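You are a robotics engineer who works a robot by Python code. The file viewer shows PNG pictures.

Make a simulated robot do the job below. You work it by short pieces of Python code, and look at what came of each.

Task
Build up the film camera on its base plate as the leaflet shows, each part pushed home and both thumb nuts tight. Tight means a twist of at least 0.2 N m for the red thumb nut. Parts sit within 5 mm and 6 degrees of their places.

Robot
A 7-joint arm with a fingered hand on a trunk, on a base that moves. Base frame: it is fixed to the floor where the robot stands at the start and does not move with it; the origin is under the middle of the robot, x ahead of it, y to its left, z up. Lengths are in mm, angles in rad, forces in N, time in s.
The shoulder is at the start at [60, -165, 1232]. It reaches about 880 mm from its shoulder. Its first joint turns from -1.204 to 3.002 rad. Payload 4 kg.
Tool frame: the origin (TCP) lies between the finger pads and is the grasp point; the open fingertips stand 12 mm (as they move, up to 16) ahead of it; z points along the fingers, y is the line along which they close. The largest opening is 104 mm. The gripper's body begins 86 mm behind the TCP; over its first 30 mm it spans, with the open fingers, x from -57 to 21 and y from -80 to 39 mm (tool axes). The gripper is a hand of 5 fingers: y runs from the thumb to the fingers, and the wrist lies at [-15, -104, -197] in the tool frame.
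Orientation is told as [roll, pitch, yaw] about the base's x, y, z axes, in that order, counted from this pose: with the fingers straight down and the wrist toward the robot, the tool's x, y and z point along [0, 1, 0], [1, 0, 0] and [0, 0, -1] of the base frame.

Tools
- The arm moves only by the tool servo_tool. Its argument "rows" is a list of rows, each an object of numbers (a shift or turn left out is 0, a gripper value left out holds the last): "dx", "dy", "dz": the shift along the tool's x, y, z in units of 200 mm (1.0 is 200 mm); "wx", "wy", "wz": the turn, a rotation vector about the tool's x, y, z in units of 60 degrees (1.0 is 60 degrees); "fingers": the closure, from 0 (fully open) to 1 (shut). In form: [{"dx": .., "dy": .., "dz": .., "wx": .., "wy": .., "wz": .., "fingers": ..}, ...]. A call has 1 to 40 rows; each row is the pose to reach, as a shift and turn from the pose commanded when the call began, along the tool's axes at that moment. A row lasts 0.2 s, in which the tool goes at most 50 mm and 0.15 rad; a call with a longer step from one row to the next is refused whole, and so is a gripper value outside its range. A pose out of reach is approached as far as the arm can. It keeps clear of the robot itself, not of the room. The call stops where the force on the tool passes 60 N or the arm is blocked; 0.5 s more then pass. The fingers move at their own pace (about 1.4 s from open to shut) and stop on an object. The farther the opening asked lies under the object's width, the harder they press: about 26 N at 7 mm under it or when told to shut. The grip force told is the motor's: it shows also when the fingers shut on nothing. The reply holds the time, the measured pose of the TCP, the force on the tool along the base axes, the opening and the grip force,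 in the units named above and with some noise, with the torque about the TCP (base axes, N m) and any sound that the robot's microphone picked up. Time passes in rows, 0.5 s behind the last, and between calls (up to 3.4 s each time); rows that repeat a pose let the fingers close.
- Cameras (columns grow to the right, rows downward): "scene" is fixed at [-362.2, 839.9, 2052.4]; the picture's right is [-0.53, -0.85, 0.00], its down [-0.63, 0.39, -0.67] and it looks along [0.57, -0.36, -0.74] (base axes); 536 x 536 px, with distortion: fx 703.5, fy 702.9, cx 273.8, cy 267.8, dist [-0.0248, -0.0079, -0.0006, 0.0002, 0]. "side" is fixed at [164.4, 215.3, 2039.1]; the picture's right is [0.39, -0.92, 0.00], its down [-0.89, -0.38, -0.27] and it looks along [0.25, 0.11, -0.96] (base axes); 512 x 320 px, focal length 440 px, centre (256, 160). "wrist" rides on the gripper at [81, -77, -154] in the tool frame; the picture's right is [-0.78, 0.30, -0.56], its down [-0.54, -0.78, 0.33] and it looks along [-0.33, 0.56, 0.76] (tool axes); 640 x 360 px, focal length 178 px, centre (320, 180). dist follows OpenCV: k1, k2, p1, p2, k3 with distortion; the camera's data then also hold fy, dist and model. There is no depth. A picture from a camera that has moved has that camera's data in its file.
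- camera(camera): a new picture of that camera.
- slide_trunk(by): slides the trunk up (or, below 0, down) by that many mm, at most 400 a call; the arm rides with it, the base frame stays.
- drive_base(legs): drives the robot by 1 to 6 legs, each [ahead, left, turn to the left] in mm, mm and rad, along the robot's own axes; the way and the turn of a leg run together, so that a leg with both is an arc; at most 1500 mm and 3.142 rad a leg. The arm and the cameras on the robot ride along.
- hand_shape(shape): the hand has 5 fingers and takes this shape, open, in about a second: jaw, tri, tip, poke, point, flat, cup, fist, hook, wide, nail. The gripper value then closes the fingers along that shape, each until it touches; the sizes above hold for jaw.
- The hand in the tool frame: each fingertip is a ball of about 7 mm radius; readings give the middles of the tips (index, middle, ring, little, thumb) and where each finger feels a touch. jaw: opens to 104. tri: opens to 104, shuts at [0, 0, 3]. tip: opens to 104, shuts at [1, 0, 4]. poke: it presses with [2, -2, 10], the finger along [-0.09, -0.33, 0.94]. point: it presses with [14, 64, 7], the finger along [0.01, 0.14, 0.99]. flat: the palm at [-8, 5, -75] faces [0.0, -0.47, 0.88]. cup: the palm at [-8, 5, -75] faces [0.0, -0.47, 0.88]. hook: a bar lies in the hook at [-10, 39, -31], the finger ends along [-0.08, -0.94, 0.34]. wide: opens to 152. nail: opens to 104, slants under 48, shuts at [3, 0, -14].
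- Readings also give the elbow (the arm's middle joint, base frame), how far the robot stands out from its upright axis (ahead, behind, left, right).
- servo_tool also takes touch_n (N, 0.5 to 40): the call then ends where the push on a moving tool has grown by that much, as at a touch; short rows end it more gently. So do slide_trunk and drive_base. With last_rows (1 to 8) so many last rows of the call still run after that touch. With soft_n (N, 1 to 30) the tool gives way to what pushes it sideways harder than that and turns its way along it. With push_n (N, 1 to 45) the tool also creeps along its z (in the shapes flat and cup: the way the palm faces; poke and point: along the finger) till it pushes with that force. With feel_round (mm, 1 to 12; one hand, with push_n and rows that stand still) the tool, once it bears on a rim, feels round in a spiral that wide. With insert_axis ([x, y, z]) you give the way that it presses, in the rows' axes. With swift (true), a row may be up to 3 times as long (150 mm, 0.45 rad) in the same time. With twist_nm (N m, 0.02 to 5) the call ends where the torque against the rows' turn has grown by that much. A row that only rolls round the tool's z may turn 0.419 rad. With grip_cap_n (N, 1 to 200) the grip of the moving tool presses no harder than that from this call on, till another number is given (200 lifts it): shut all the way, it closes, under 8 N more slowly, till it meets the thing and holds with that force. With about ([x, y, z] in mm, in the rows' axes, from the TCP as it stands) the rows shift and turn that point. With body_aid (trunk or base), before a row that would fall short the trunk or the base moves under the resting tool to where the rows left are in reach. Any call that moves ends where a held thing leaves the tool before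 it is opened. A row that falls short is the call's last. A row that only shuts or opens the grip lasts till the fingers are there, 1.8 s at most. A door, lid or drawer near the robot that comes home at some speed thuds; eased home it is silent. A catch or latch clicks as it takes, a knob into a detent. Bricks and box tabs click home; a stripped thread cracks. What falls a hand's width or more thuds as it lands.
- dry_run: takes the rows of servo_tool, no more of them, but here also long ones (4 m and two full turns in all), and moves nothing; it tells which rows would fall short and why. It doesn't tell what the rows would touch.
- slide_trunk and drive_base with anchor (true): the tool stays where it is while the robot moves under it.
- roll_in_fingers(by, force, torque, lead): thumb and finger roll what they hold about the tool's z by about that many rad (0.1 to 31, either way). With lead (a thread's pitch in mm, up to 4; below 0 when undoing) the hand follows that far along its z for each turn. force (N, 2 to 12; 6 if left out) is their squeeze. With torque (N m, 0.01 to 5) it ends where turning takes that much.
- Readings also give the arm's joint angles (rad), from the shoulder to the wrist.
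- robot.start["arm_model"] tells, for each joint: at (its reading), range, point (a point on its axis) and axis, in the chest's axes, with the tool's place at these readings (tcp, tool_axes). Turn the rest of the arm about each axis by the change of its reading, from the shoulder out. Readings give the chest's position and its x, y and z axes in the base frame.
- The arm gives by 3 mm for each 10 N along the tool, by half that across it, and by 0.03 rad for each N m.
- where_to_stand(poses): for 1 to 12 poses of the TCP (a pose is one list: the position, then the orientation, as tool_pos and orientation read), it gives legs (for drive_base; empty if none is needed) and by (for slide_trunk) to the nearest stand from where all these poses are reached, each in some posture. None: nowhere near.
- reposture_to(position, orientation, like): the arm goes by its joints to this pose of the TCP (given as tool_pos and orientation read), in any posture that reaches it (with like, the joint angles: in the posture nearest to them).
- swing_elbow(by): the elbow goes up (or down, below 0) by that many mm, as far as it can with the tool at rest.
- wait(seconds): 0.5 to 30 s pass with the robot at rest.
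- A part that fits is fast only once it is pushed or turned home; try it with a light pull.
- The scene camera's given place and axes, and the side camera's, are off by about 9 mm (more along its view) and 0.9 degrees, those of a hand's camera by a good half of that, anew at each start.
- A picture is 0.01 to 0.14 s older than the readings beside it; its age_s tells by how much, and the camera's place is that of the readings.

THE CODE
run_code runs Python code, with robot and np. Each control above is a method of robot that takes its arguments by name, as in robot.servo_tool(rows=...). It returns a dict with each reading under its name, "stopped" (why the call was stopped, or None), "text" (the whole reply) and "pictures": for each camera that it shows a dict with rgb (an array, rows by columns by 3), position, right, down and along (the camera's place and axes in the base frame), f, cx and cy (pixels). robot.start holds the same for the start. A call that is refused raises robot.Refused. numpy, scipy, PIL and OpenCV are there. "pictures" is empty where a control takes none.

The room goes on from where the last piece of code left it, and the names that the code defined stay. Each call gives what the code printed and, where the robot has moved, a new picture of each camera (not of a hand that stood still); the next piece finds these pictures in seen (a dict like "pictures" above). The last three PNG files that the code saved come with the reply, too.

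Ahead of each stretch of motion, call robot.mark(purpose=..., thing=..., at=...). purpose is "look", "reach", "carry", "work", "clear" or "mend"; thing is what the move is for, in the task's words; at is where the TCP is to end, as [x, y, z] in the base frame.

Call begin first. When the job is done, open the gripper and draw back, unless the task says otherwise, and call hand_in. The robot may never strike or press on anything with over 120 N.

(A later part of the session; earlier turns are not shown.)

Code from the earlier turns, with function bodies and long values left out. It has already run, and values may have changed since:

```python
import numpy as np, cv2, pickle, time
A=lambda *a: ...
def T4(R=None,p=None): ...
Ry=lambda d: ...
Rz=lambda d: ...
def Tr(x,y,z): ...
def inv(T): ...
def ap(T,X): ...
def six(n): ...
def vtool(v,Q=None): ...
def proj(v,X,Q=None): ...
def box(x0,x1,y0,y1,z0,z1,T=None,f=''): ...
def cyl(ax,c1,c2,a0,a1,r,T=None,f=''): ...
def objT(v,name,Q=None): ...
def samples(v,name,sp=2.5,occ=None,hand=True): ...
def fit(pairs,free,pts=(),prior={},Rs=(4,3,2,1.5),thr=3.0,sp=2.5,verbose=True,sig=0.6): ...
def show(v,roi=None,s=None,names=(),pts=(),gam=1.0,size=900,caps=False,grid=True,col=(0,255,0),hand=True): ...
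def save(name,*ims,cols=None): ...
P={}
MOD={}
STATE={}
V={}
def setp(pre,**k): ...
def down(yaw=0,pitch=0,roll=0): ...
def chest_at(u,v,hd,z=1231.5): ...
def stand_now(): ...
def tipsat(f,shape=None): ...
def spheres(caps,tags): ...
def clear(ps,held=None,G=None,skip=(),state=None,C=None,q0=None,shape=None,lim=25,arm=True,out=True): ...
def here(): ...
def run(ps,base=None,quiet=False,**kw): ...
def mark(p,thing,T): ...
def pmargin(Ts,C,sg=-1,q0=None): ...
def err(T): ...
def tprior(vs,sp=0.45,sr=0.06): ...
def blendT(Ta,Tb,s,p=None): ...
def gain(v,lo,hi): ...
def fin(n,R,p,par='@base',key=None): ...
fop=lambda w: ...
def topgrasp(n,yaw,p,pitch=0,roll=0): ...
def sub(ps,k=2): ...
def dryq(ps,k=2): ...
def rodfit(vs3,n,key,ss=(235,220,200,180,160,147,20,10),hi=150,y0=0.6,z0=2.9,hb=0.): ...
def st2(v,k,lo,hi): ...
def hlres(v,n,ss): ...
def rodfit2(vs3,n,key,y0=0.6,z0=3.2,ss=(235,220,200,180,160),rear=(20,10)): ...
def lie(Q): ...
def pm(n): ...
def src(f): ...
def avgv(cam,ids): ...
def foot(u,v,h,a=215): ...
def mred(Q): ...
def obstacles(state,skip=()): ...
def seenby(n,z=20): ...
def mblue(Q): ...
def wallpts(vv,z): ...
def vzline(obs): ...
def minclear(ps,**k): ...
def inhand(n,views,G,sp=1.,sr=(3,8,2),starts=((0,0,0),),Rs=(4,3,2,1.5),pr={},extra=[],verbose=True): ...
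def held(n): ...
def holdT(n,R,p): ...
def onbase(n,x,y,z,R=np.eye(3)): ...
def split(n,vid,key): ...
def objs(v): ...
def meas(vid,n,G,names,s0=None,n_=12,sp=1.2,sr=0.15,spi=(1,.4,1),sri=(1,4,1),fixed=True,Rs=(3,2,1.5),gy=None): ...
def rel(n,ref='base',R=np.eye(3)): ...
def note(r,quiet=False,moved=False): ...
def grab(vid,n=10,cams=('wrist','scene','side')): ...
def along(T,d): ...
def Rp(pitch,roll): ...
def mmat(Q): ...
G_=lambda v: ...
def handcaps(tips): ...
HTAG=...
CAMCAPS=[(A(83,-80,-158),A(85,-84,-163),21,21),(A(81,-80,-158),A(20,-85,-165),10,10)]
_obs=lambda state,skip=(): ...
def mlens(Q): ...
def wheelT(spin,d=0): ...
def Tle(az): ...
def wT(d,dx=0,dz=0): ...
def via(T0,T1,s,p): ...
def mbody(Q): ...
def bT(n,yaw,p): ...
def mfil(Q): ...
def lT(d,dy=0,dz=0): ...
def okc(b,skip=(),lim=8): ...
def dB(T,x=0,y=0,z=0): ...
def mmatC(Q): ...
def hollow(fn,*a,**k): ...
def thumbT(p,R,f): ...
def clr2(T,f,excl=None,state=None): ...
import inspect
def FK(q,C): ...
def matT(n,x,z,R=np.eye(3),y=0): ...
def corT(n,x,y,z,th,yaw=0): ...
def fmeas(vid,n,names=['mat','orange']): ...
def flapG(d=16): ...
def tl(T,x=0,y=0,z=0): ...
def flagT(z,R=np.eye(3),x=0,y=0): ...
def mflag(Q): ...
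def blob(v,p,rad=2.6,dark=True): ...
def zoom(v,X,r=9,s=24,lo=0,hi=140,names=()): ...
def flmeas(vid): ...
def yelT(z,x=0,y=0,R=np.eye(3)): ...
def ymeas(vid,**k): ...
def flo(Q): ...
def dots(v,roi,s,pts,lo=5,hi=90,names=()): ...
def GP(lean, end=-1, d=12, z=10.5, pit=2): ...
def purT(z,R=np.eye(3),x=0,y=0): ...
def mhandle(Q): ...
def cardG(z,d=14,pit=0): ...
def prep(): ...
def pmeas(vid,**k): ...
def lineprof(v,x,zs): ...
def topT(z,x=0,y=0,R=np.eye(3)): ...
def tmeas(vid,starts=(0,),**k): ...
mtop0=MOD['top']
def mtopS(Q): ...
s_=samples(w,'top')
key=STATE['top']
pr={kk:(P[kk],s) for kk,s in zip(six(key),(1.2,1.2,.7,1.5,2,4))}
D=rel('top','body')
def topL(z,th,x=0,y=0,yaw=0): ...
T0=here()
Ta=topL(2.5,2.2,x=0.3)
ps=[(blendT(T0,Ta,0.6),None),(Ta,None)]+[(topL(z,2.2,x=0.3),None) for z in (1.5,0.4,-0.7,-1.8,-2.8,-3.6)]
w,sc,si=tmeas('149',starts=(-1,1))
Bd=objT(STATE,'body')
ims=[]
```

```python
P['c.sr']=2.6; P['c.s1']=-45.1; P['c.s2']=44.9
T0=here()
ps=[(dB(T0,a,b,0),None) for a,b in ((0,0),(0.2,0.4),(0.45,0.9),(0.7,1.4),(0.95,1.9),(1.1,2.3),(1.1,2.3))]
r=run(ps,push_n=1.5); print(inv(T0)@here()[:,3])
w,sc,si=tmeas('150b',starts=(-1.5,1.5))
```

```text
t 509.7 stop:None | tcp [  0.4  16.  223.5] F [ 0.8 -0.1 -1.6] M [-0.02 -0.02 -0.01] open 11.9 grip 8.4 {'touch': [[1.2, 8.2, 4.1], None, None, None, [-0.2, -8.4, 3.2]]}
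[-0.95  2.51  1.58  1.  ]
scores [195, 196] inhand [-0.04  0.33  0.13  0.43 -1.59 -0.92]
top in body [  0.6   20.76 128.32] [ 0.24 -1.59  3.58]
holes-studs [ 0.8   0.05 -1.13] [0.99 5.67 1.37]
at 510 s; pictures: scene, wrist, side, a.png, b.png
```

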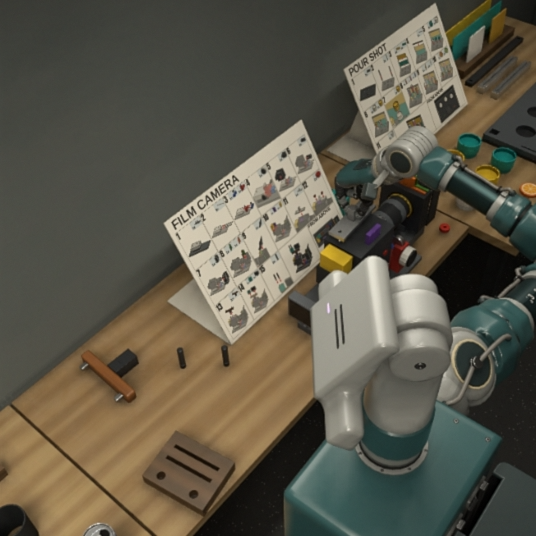

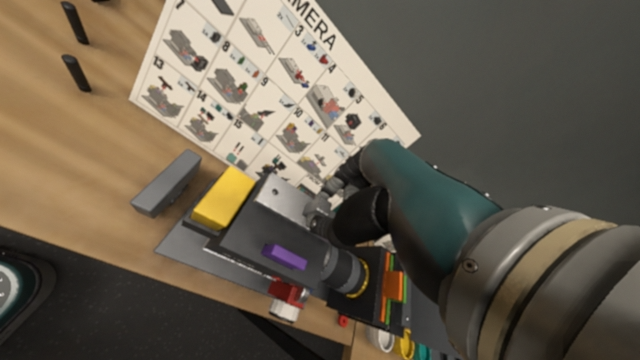

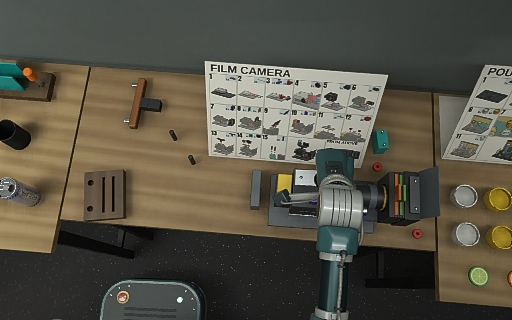

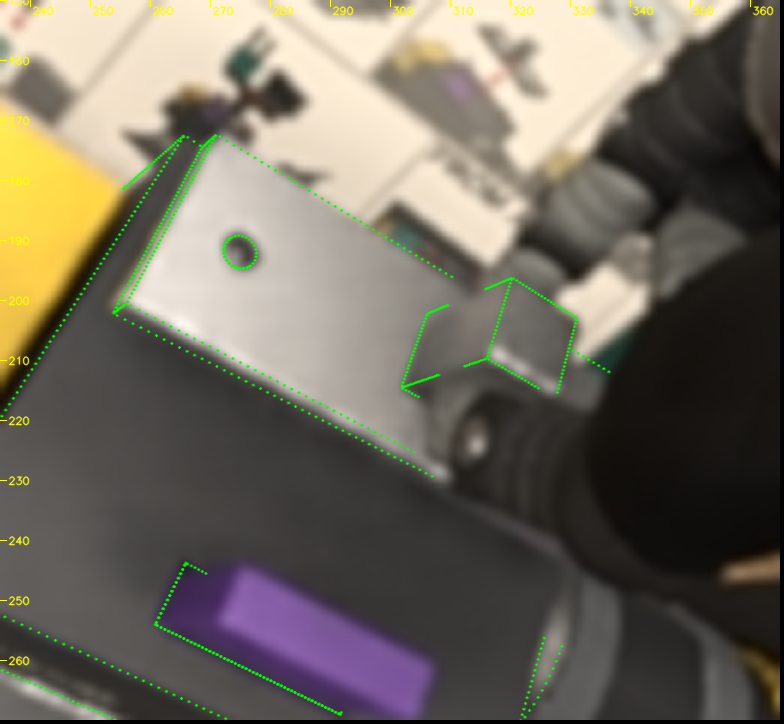

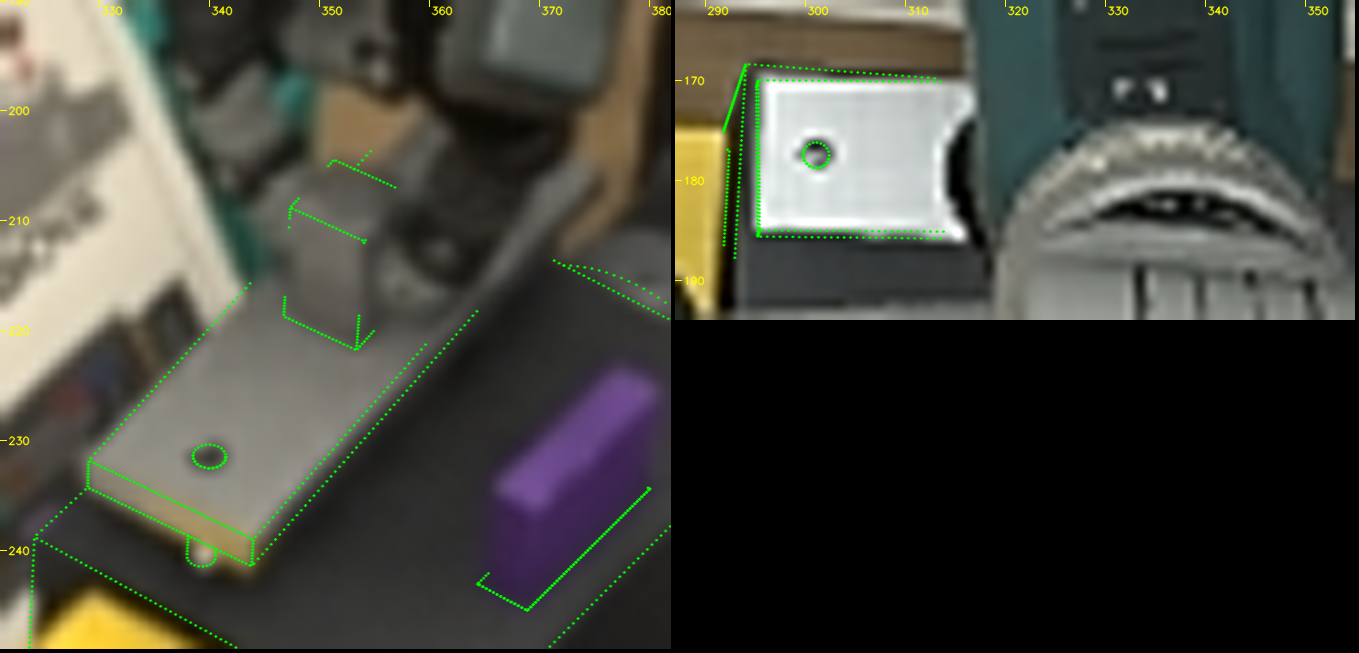

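```python
T0=here(); Sp=objT(STATE,'body')@Tr(-45.1,17.9,128)
def swing(a,dx=0): return dB(Sp@T4(Rz(a),(0,0,0))@inv(Sp)@T0,dx,0,0)
ps=[(swing(a,-0.5*min(1,-a/2)),None) for a in (-0.6,-1.4,-2.2,-2.8,-3.2,-3.6,-3.9,-3.9,-3.9)]
r=run(ps,push_n=2); print(inv(T0)@here()[:,3])
w,sc,si=tmeas('151b',starts=(-1.5,1.5))
```

```text
t 511.8 stop:None | tcp [  0.7  13.2 216.9] F [-1.1  1.3 -0.3] M [ 0.03  0.01 -0.01] open 11.9 grip 8.0 {'mean force': [0.95, 0.69, -0.48], 'touch': [[-0.2, 8.7, 4.0], None, None, None, [-1.1, -7.9, 2.5]]}
[ 0.23 -3.15  6.79  1.  ]
scores [192, 192] inhand [-0.47  0.04  0.01 -0.51  0.05 -0.94]
top in body [  0.73  18.37 121.61] [ 0.82 -1.45  0.7 ]
holes-studs [ 0.85 -0.07 -7.73] [ 1.21  1.01 -5.45]
at 512 s; pictures: scene, wrist, side, a.png, b.png
```

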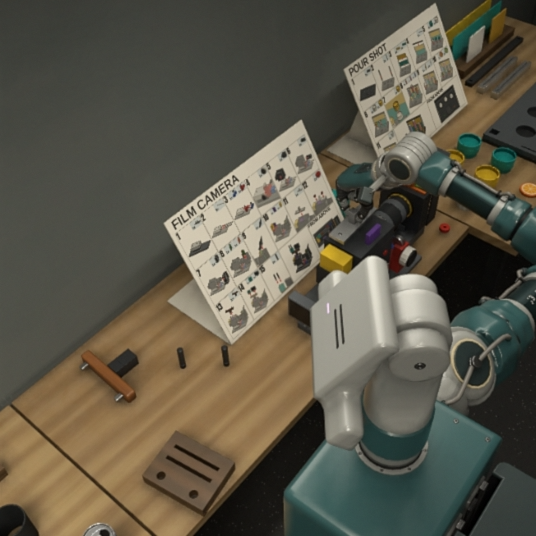

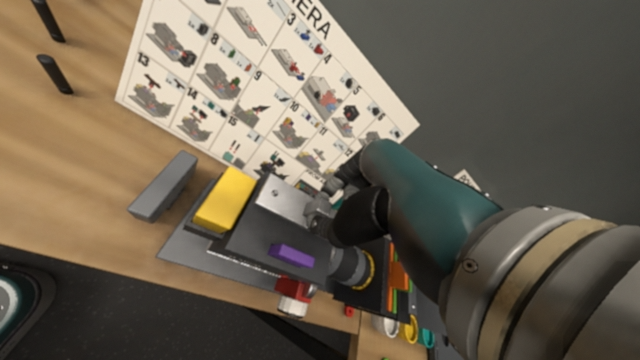

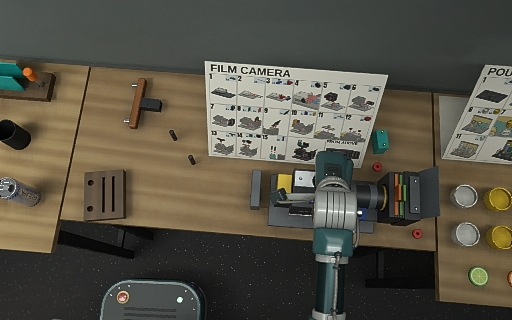

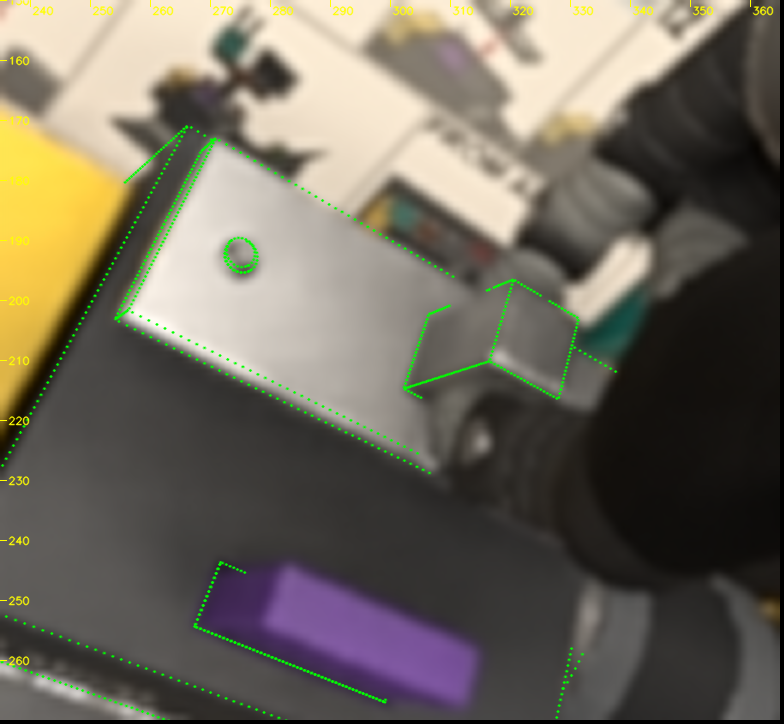

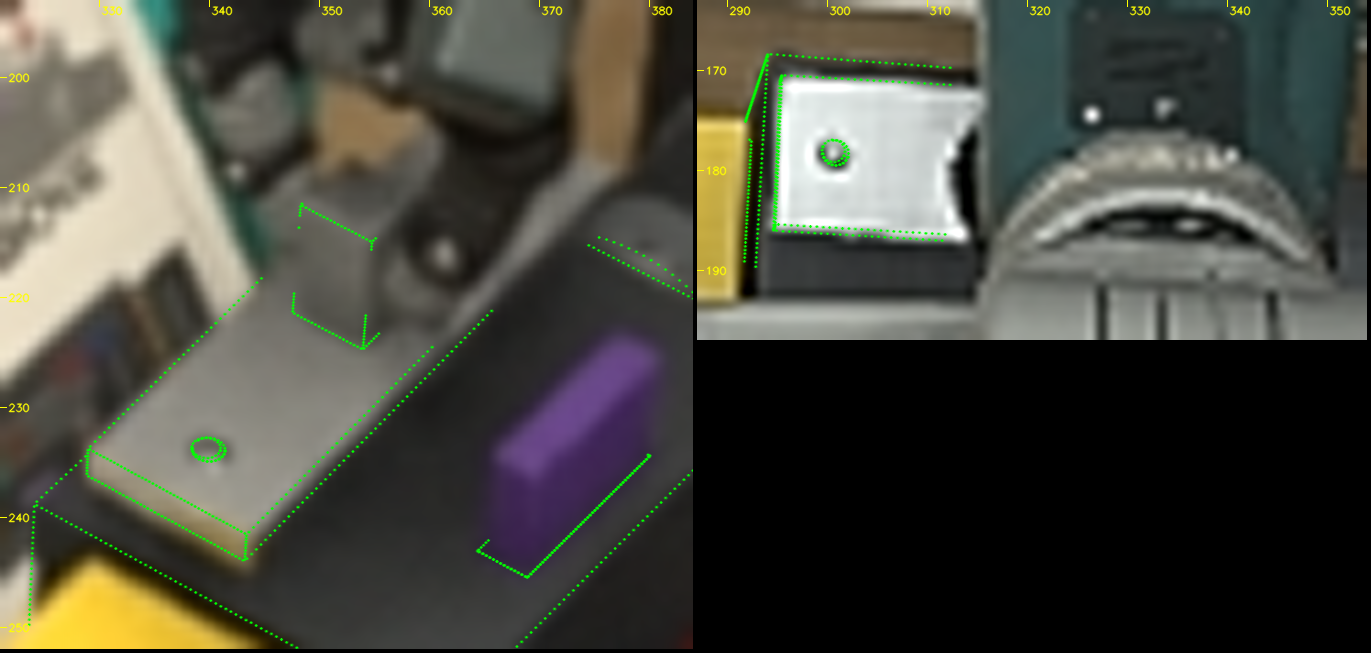

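```python
T0=here(); mark('work','top plate',dB(T0,0,0,-13))
r=run([(dB(T0,-0.2,-0.2,-z),None) for z in (2,5,8,10.5,12.5,14,15.5,17)],touch_n=4); print(inv(T0)@here()[:,3])
T0=here()
r=run([(T0,1)]+[(dB(T0,0,0,-z),1) for z in (1.5,3,4.5,6,7,7)],grip_cap_n=16,touch_n=16); print(inv(T0)@here()[:,3])
w,sc,si=tmeas('152',starts=(-3,0,3))
```

```text
t 513.9 stop:stopped in row 8: the force on the tool changed by as much as was asked; the commanded pose now lies on the row's line, as far along as the tool got | tcp [  0.6  14.  205. ] F [1.5 1.3 1.2] M [ 0.01 -0.04  0.04] open 12.1 grip 8.2 {'touch': [[0.0, 8.0, 3.7], None, None, None, [0.2, -8.0, 3.3]], 'stopped in row 8': "the force on the tool changed by as much as was asked; the commanded pose now lies on the row's line, as far along as the tool got"}
[ 0.23  0.21 12.05  1.  ]
t 515.5 stop:None | tcp [  1.3  14.5 203.5] F [1.3 1.1 9.5] M [ 0.01  0.03 -0.02] open 12.1 grip 16.2 {'touch': [[0.8, 8.3, 4.5], None, None, None, [0.3, -8.0, 1.7]]}
[-0.56  0.5   1.49  1.  ]
scores [198, 241, 242] inhand [ 0.21 -1.96 -0.96 -4.03  2.69  0.74]
top in body [ -0.03  18.15 108.91] [5.42 0.67 0.22]
holes-studs [  0.07   0.05 -18.78] [  0.46   0.45 -19.81]
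at 516 s; pictures: scene, wrist, side, a.png, b.png
```

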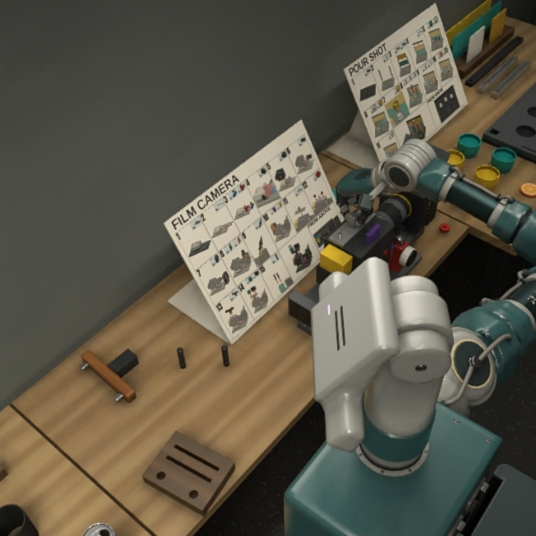

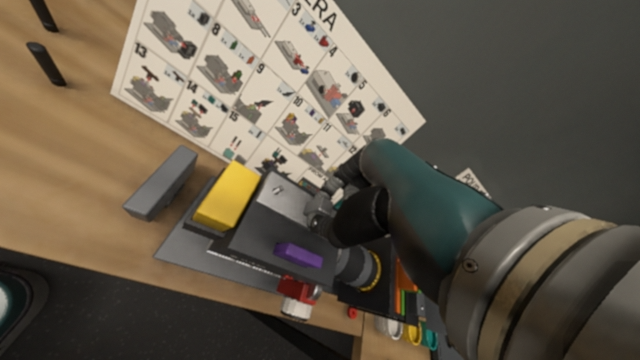

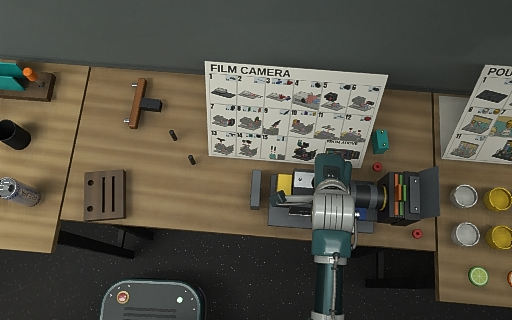

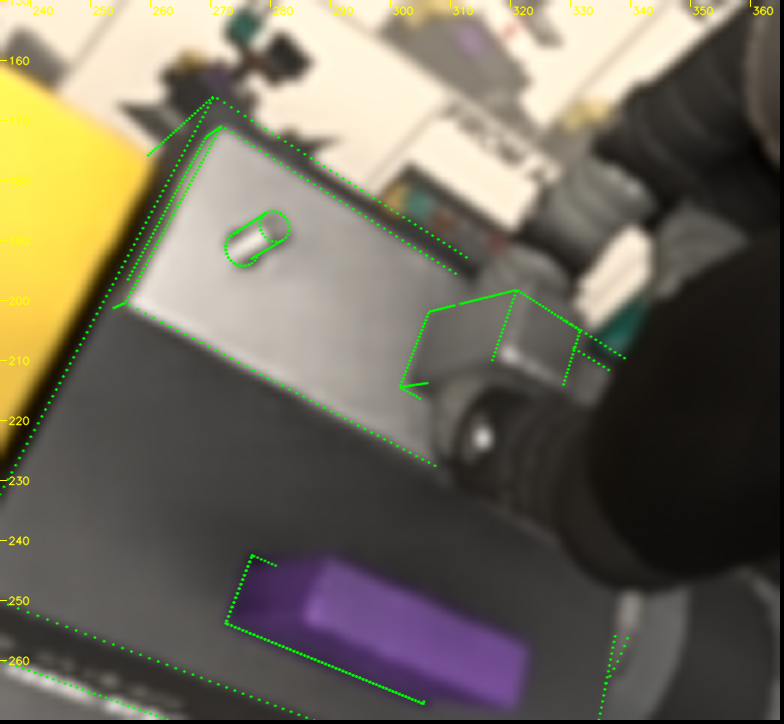

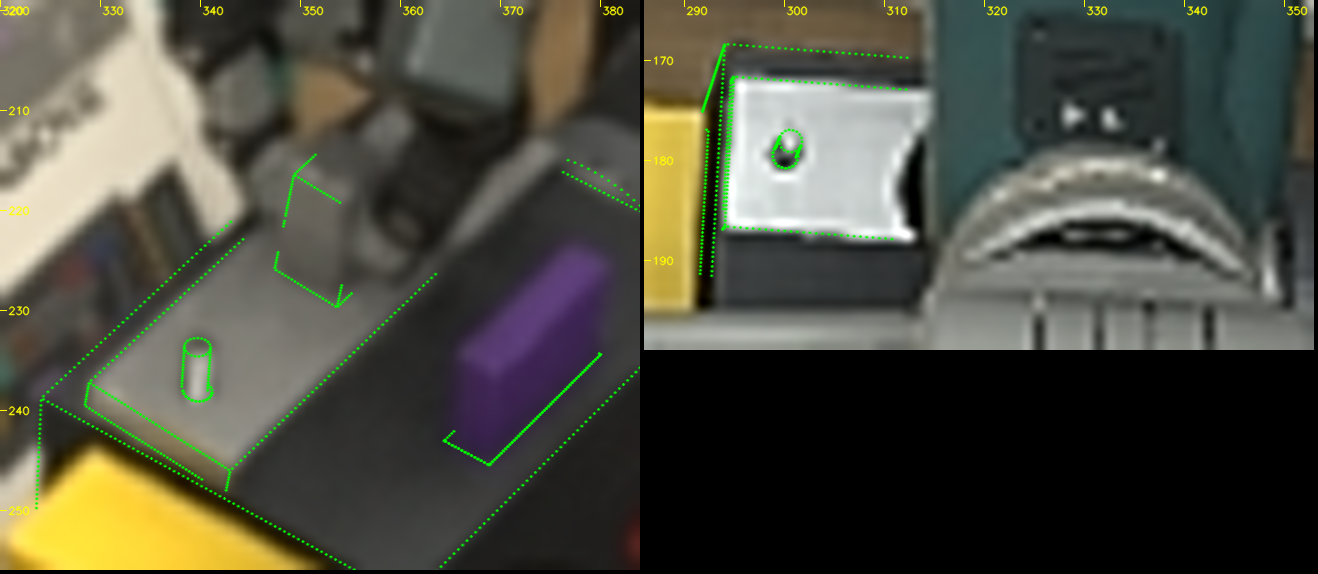

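```python
fin('top',np.eye(3),(-0.1,17.9,108.8),par='@body')
for n in ('nut1','nut2','teal','ant1','ant2'): pm(n)
ims=[]
for n in ('nut1','nut2'):
    sb=seenby(n); best=[k for k,c in sorted(sb,key=lambda a:-a[1])[:4]]; print(best); ims+=[show(V[k],n,size=420,names=[n]) for k in best]
save('a.png',*ims,cols=4)
sb=seenby('teal'); best=[k for k,c in sorted(sb,key=lambda a:-a[1])[:8]]; print(best)
best=['wr31','wr32','wr60','wr80','wr83','wr84','wr119','wr106']
save('b.png',*[show(V[k],'teal',size=440,names=['teal']) for k in best],cols=4)
```

```text
nut1 nut10 [180.1 110.3   0. ] [0. 0. 0.]
   cyl [0.  0.  5.2] z [0. 0. 1.] [11.6 11.6  5.2] 
nut2 nut20 [285.3 -65.    0. ] [0. 0. 0.]
   cyl [0.  0.  5.2] z [0. 0. 1.] [11.6 11.6  5.2] 
teal teal0 [182.1 183.6   0. ] [ 0.  0. 97.]
   box [-33.6  33.6 -14.1  14.1   0.   51.7] 
   cyl [-18.9   0.   55. ] z [0. 0. 1.] [2.5 2.5 3.4] s
   cyl [18.9  0.  55. ] z [0. 0. 1.] [2.5 2.5 3.4] s
ant1 ant10 [-384.   149.7    0. ] [0. 0. 0.]
   cyl [ 0.   0.  28.1] z [0. 0. 1.] [ 6.1  6.1 28.1] 
ant2 ant20 [-325.6   83.8    0. ] [0. 0. 0.]
   cyl [ 0.   0.  28.1] z [0. 0. 1.] [ 6.1  6.1 28.1] 
['wr84', 'wr32', 'wr58', 'wr31']
['wr86', 'wr85', 'wr56', 'wr57']
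['wr84', 'wr42', 'wr43', 'wr44', 'wr38', 'wr39', 'wr40', 'wr41']
at 516 s; pictures: a.png, b.png
```

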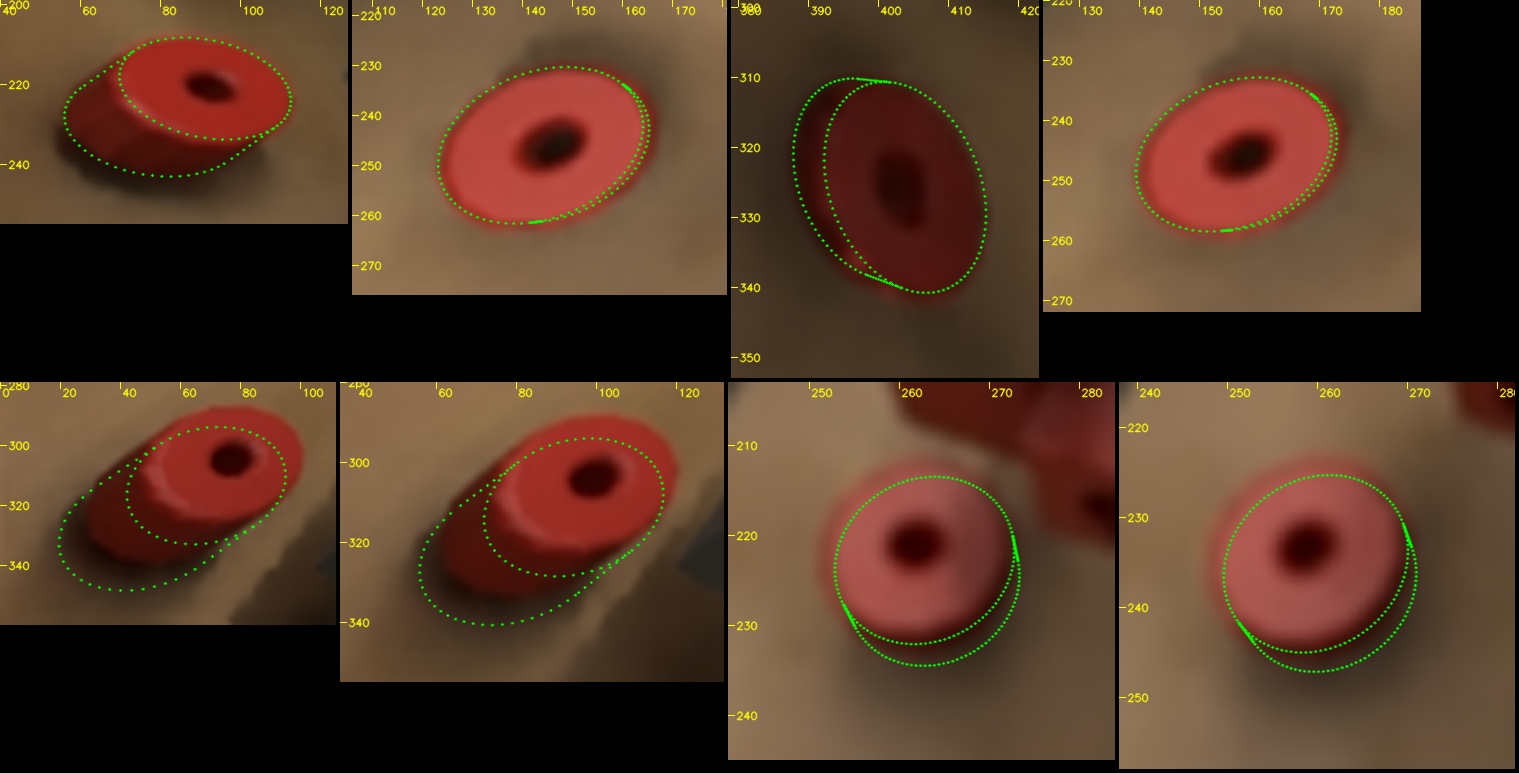

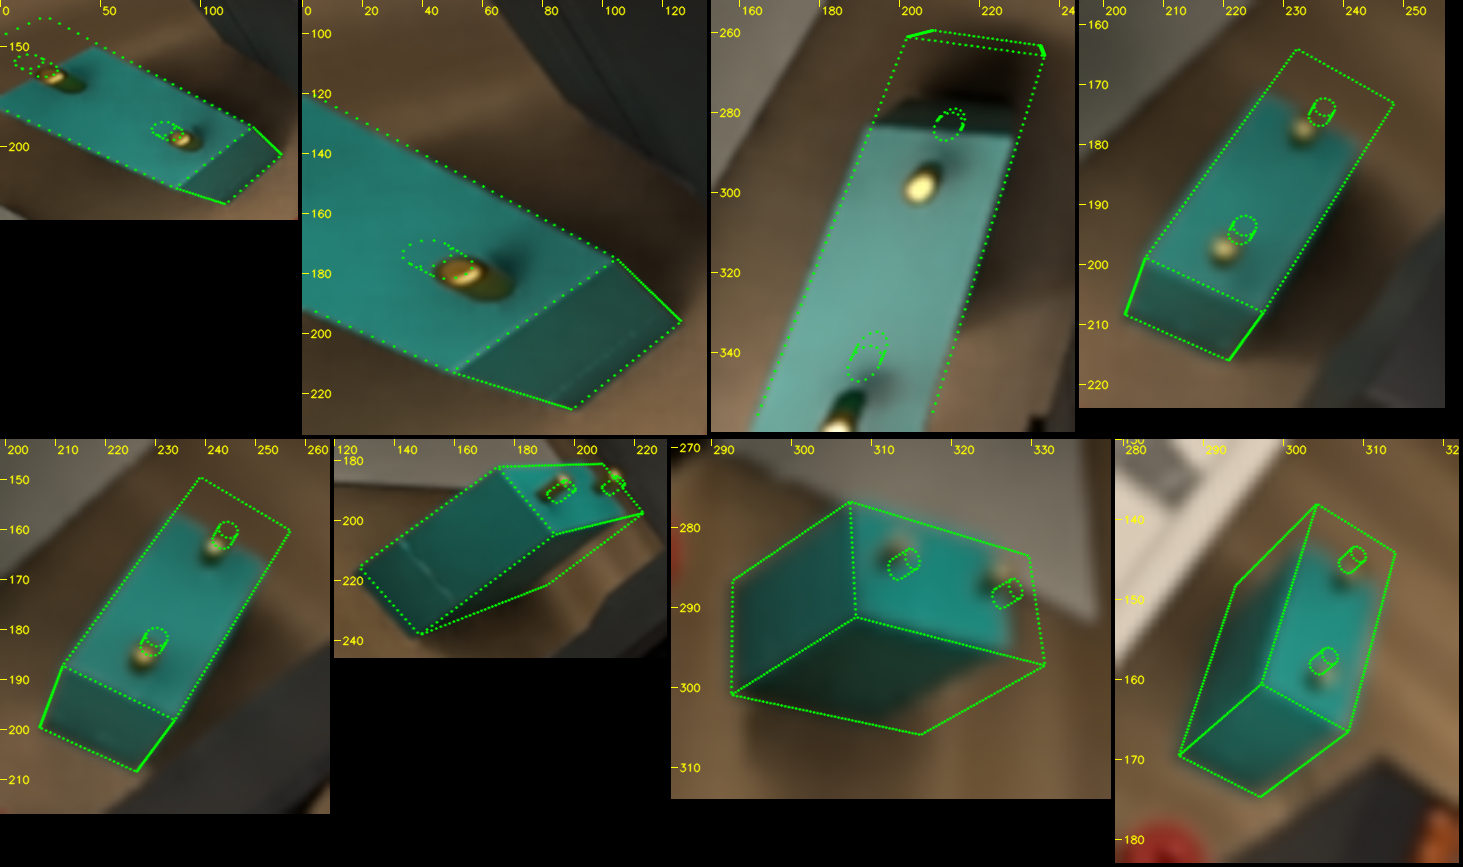

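```python
setp('nt',r=12,h=11.5,hr=3)
def mnut(Q): return [cyl('z',0,0,0,Q['nt.h'],Q['nt.r']),cyl('z',0,0,Q['nt.h']+.01,Q['nt.h']+.01,Q['nt.hr'],f='s')]
MOD['nut1']=MOD['nut2']=mnut
setp('tl',L=53,w=27,h=52,p=17.5,pr=2.2,ph=10)
def mteal(Q): return [box(-Q['tl.L']/2,Q['tl.L']/2,-Q['tl.w']/2,Q['tl.w']/2,0,Q['tl.h'])]+[cyl('z',s*Q['tl.p'],0,Q['tl.h'],Q['tl.h']+Q['tl.ph'],Q['tl.pr'],f='s') for s in(-1,1)]
MOD['teal']=mteal; setp('teal0',x=183,y=176.7); setp('nut20',x=284,y=-63)
tv=[V[k] for k in ['wr31','wr32','wr60','wr80','wr83','wr84','wr119','wr106','wr112','wr99','wr58','wr86','wr85','wr56','wr57']]
free=['teal0.x','teal0.y','teal0.rz','nut10.x','nut10.y','nut20.x','nut20.y']
prs=[(v,['teal','nut1','nut2']) for v in tv+[V['sc113'],V['si113'],V['si130'],V['sc131']]]
fit(prs,free,Rs=(5,3,2),sp=1.5,verbose=False); print([round(P[k],1) for k in free])
sh_=['nt.r','nt.h','nt.hr','tl.L','tl.w','tl.h','tl.p','tl.pr','tl.ph']; pr={k:(P[k],2) for k in sh_}; pr.update(tprior(tv,0.8,0.1))
prs=[(v,['teal','nut1','nut2','base','leaf','mat','body','table']) for v in tv]+prs[len(tv):]
fit(prs,free+list(pr),prior=pr,Rs=(3,2,1.5),sp=2,verbose=False); print({k:(round(P[k],1),round(float(fit.sd[k]),2)) for k in free+sh_})
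save('a.png',*[show(V[k],n,size=400,names=[n]) for n,ks in (('nut1',['wr84','wr32','wr58','wr31']),('nut2',['wr86','wr85','wr56','wr57'])) for k in ks],cols=4)
save('b.png',*[show(V[k],'teal',size=400,names=['teal']) for k in best],cols=4)
```

```text
[182.9, 175.8, 97.3, 180.2, 109.4, 284.1, -65.5]
{'teal0.x': (182.6, 0.04), 'teal0.y': (174.9, 0.07), 'teal0.rz': (97.6, 0.09), 'nut10.x': (180.0, 0.06), 'nut10.y': (108.9, 0.09), 'nut20.x': (284.1, 0.11), 'nut20.y': (-65.3, 0.11), 'nt.r': (11.7, 0.03), 'nt.h': (12.9, 0.13), 'nt.hr': (3.4, 0.17), 'tl.L': (52.0, 0.11), 'tl.w': (28.0, 0.05), 'tl.h': (52.8, 0.13), 'tl.p': (18.0, 0.25), 'tl.pr': (2.7, 0.14), 'tl.ph': (10.4, 0.55)}
at 516 s; pictures: a.png, b.png
```

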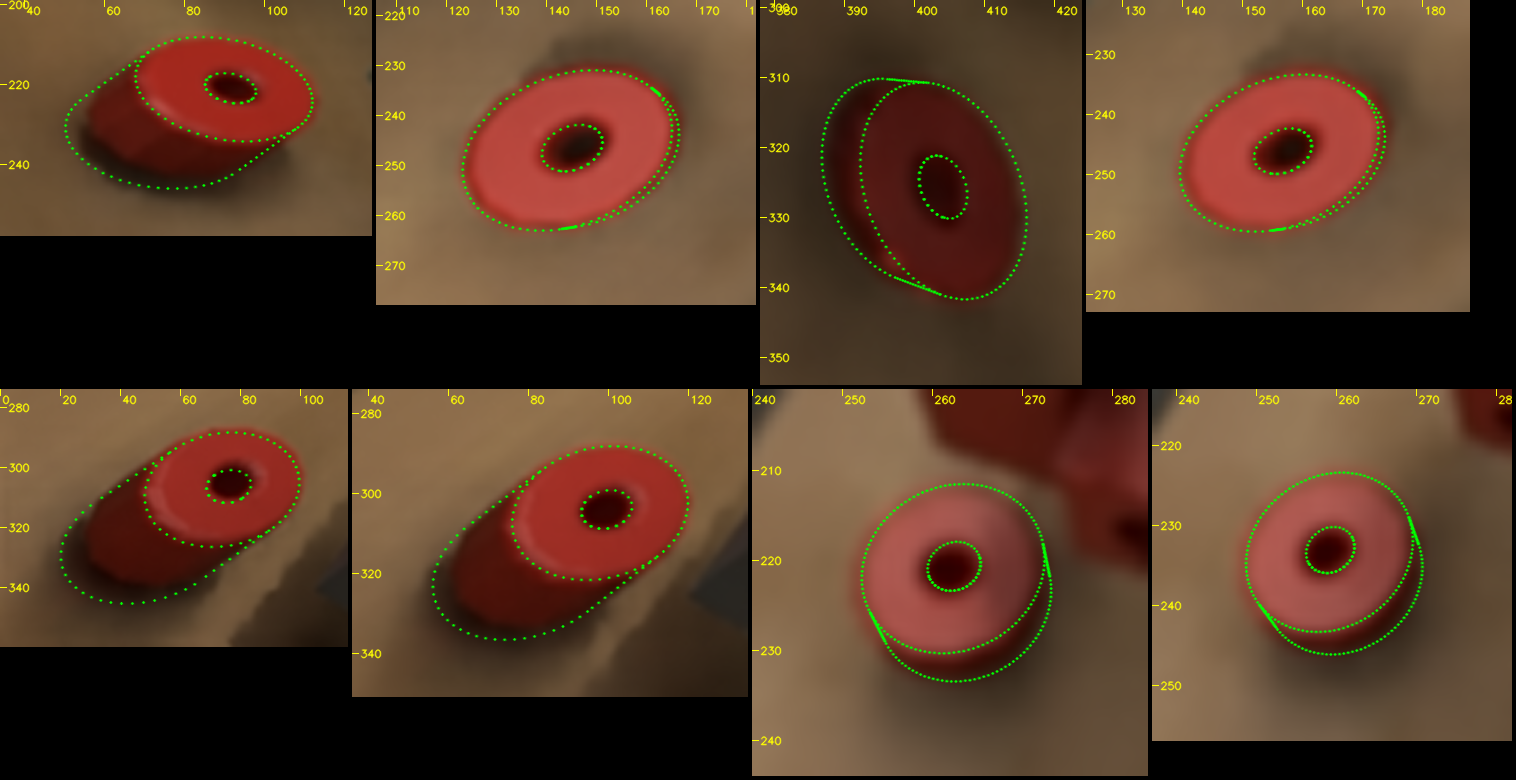

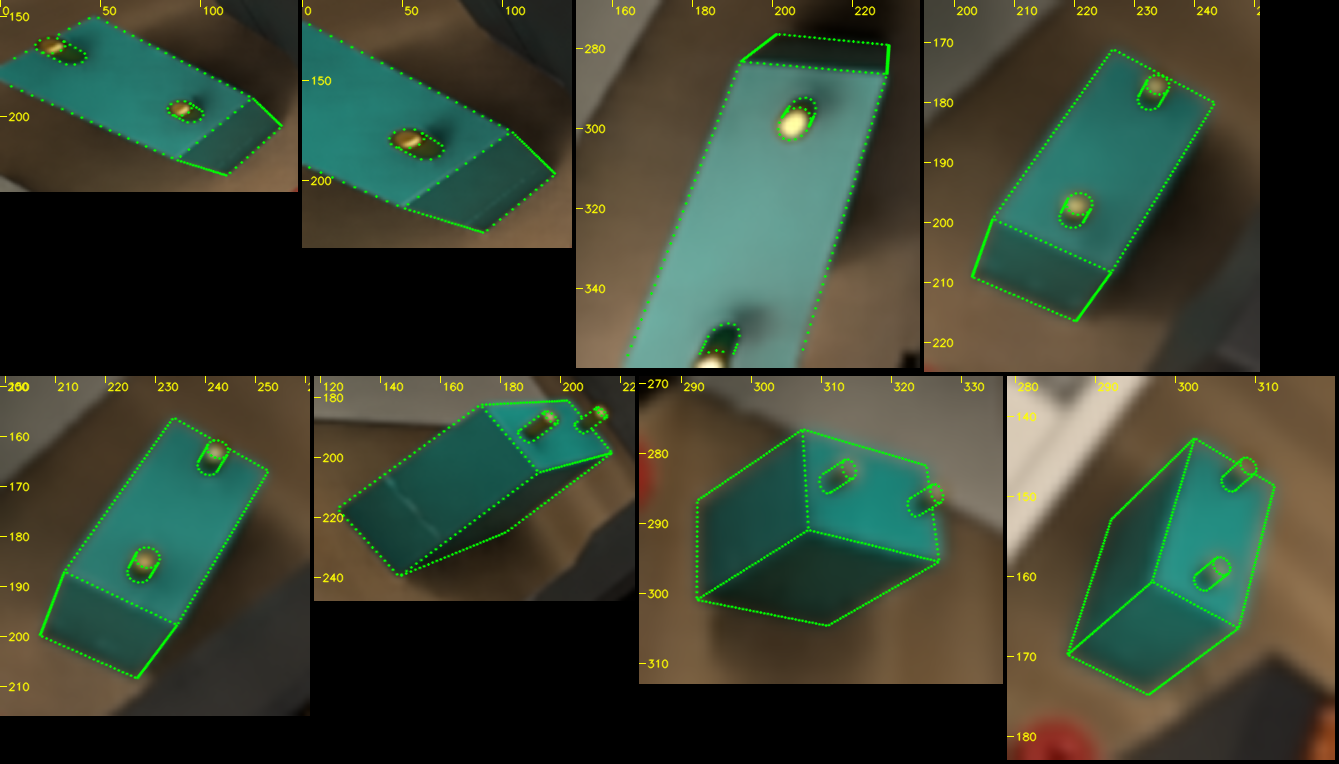

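```python
P['tl.pr']=2.4
def mnut(Q): return [cyl('z',0,0,2.5,Q['nt.h'],Q['nt.r']),cyl('z',0,0,Q['nt.h']+.01,Q['nt.h']+.01,Q['nt.hr'],f='s')]
MOD['nut1']=MOD['nut2']=mnut; P['nt.hr']=3.1
C=chest_at(*stand_now()); print(stand_now())
import io,contextlib
def qclear(ps,**k):
    with contextlib.redirect_stdout(io.StringIO()): b=clear(ps,**k)
    return b
def fmtb(b,n=3): return ', '.join('%s %.0f(%s)'%(k,v[0],v[1]) for k,v in sorted(b.items(),key=lambda a:a[1][0])[:n])
for n in ('nut2','nut1'):
    for yaw in (-90,-60,-30,0,30,60,90,120):
        T=topgrasp(n,yaw,(0,0,11.5)); m=pmargin([T],C,-1)
        b=qclear([(T,fop(36))],skip=(n,'table'),arm=False)
        print(n,yaw,round(m,2),fmtb(b))
for x in (-45,45):
    for yaw in (-30,0,30):
        T=objT(STATE,'body')@T4(down(yaw),(x,17.9,108.8+7+11.5)); print(x,yaw,round(pmargin([T],C,-1),2),fmtb(qclear([(T,fop(32))],arm=False)))
```

```text
(np.float64(-520.3394908730945), np.float64(-431.9065270662096), np.float64(91.89062396282999), np.float64(1284.8))
nut2 -90 0.12 mat -31(cam), green -12(cam), flag -8(cam)
nut2 -60 0.14 mat -33(cam), orange -20(cam), green -9(cam)
nut2 -30 -0.09 mat 16(cam), orange 22(cam), cups 23(lit)
nut2 0 -0.49 
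nut2 30 -0.92 mat 22(idx), rod2 22(idx)
nut2 60 -1.28 rod2 13(idx), mat 15(idx)
nut2 90 -1.49 mat 16(mid), rod2 24(ring)
nut2 120 -1.5 mat 0(lit), rod2 7(lit)
nut1 -90 -0.07 leaf -15(cam), mat 0(palm), green 10(palm)
nut1 -60 0.09 mat -8(palm), orange 2(palm), top 4(wjoint)
nut1 -30 -0.01 mat -32(wrist), orange -19(wrist), lens -11(wrist)
nut1 0 -0.33 green -39(wjoint), mat -35(wrist), orange -28(wjoint)
nut1 30 -0.76 mat -31(wrist), flag -31(wjoint), lens -17(cam)
nut1 60 -1.17 mat -34(cam), teal -11(lit), flag -8(cam)
nut1 90 -1.47 teal -9(lit), leaf 6(idx), mat 8(cam)
nut1 120 -1.59 leaf -6(lit), teal -2(lit), base 20(idx)
-45 -30 0.53 top 0(idx), body 7(idx), yel 12(thumb)
-45 0 0.67 top 2(idx), body 7(idx), yel 18(thumb)
-45 30 0.85 top 0(idx), body 7(idx), yel 13(idx)
45 -30 0.8 top 0(idx), body 7(idx), pur 13(thumb)
45 0 0.81 top 2(idx), body 7(idx), pur 21(thumb)
45 30 0.75 top 0(idx), body 7(idx), lens 24(thumb)
at 516 s; pictures: none, as the robot has not moved
```

```python
clr2.ob=[o for o in obstacles(STATE) if o[0] not in ('nut1','table')]
for roll in (0,-5,-10):
    print('roll',roll,' '.join('%d:%s'%(yaw,'%.0f(%s,%s)'%clr2(topgrasp('nut1',yaw,(0,0,11.5),0,roll),fop(33))) for yaw in (-100,-90,-80,-70,70,80,90,100,110,120,130,140,150)))
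X,R,Gs=spheres(handcaps(tipsat(fop(33)))+CAMCAPS,HTAG)
for g in ('mid','ring','lit','cam'):
    m=Gs==g; print(g,np.round(np.c_[X[m],R[m]][::2]).tolist())
```

```text
roll 0 -100:-18(leaf,cam) -90:-15(leaf,cam) -80:-2(leaf,cam) -70:-2(mat,palm) 70:-25(mat,cam) 80:-10(teal,lit) 90:-9(teal,lit) 100:-8(teal,lit) 110:-6(teal,lit) 120:-6(leaf,lit) 130:-8(leaf,lit) 140:-3(leaf,lit) 150:-6(teal,thumb)
roll -5 -100:-10(leaf,strut) -90:-14(leaf,cam) -80:-17(leaf,cam) -70:-2(leaf,cam) 70:-30(mat,cam) 80:-10(mat,cam) 90:-5(teal,lit) 100:-3(teal,lit) 110:-1(teal,lit) 120:-3(leaf,lit) 130:-3(leaf,lit) 140:2(leaf,lit) 150:-3(teal,thumb)
roll -10 -100:-9(leaf,strut) -90:-9(leaf,strut) -80:-12(leaf,cam) -70:-16(leaf,cam) 70:-34(mat,cam) 80:-12(mat,cam) 90:0(teal,lit) 100:2(teal,lit) 110:3(leaf,lit) 120:0(leaf,lit) 130:2(leaf,lit) 140:6(leaf,lit) 150:0(teal,thumb)
mid [[-10.0, 28.0, -76.0, 10.0], [-10.0, 25.0, -64.0, 10.0], [-10.0, 23.0, -52.0, 10.0], [-10.0, 20.0, -40.0, 10.0], [-10.0, 14.0, -41.0, 9.0], [-9.0, 0.0, -42.0, 9.0]]
ring [[-29.0, 26.0, -77.0, 10.0], [-28.0, 24.0, -65.0, 10.0], [-28.0, 22.0, -52.0, 10.0], [-27.0, 20.0, -40.0, 10.0], [-27.0, 14.0, -41.0, 9.0], [-26.0, 0.0, -42.0, 9.0]]
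lit [[-46.0, 24.0, -80.0, 10.0], [-45.0, 23.0, -69.0, 10.0], [-44.0, 22.0, -57.0, 10.0], [-43.0, 21.0, -46.0, 10.0], [-42.0, 20.0, -40.0, 10.0], [-39.0, 7.0, -42.0, 9.0], [-36.0, -6.0, -43.0, 9.0]]
cam [[83.0, -80.0, -158.0, 21.0]]
at 516 s; pictures: none, as the robot has not moved
```

```python
def gridov(v,Tt,roi,s,x,ys,zs):
    x0,y0,x1,y1=roi; im=np.array(show(gain(v,0,170),roi,s=s,names=[]))
    for y in ys:
        for z in zs:
            uv=proj(v,ap(Tt,A(x,y,z))); p=(int((uv[0]-x0+.5)*s),int((uv[1]-y0+.5)*s)); cv2.circle(im,p,2,(255,0,0),-1)
            if y==ys[0]: cv2.putText(im,str(z),(p[0]+4,p[1]),0,.45,(0,255,0),1)
            if z==zs[0]: cv2.putText(im,str(y),(p[0]-8,p[1]-5),0,.45,(0,255,255),1)
    return im
Tt=vtool(V['wr139'])
save('a.png',gridov(V['si139'],Tt,(292,188,360,256),14,-39,[-20,0,20,40],[-30,-40,-50,-60,-70,-80]),gridov(V['sc139'],Tt,(355,195,425,263),14,-39,[-20,0,20,40],[-30,-40,-50,-60,-70,-80]))
```

```text
at 516 s; pictures: a.png
```

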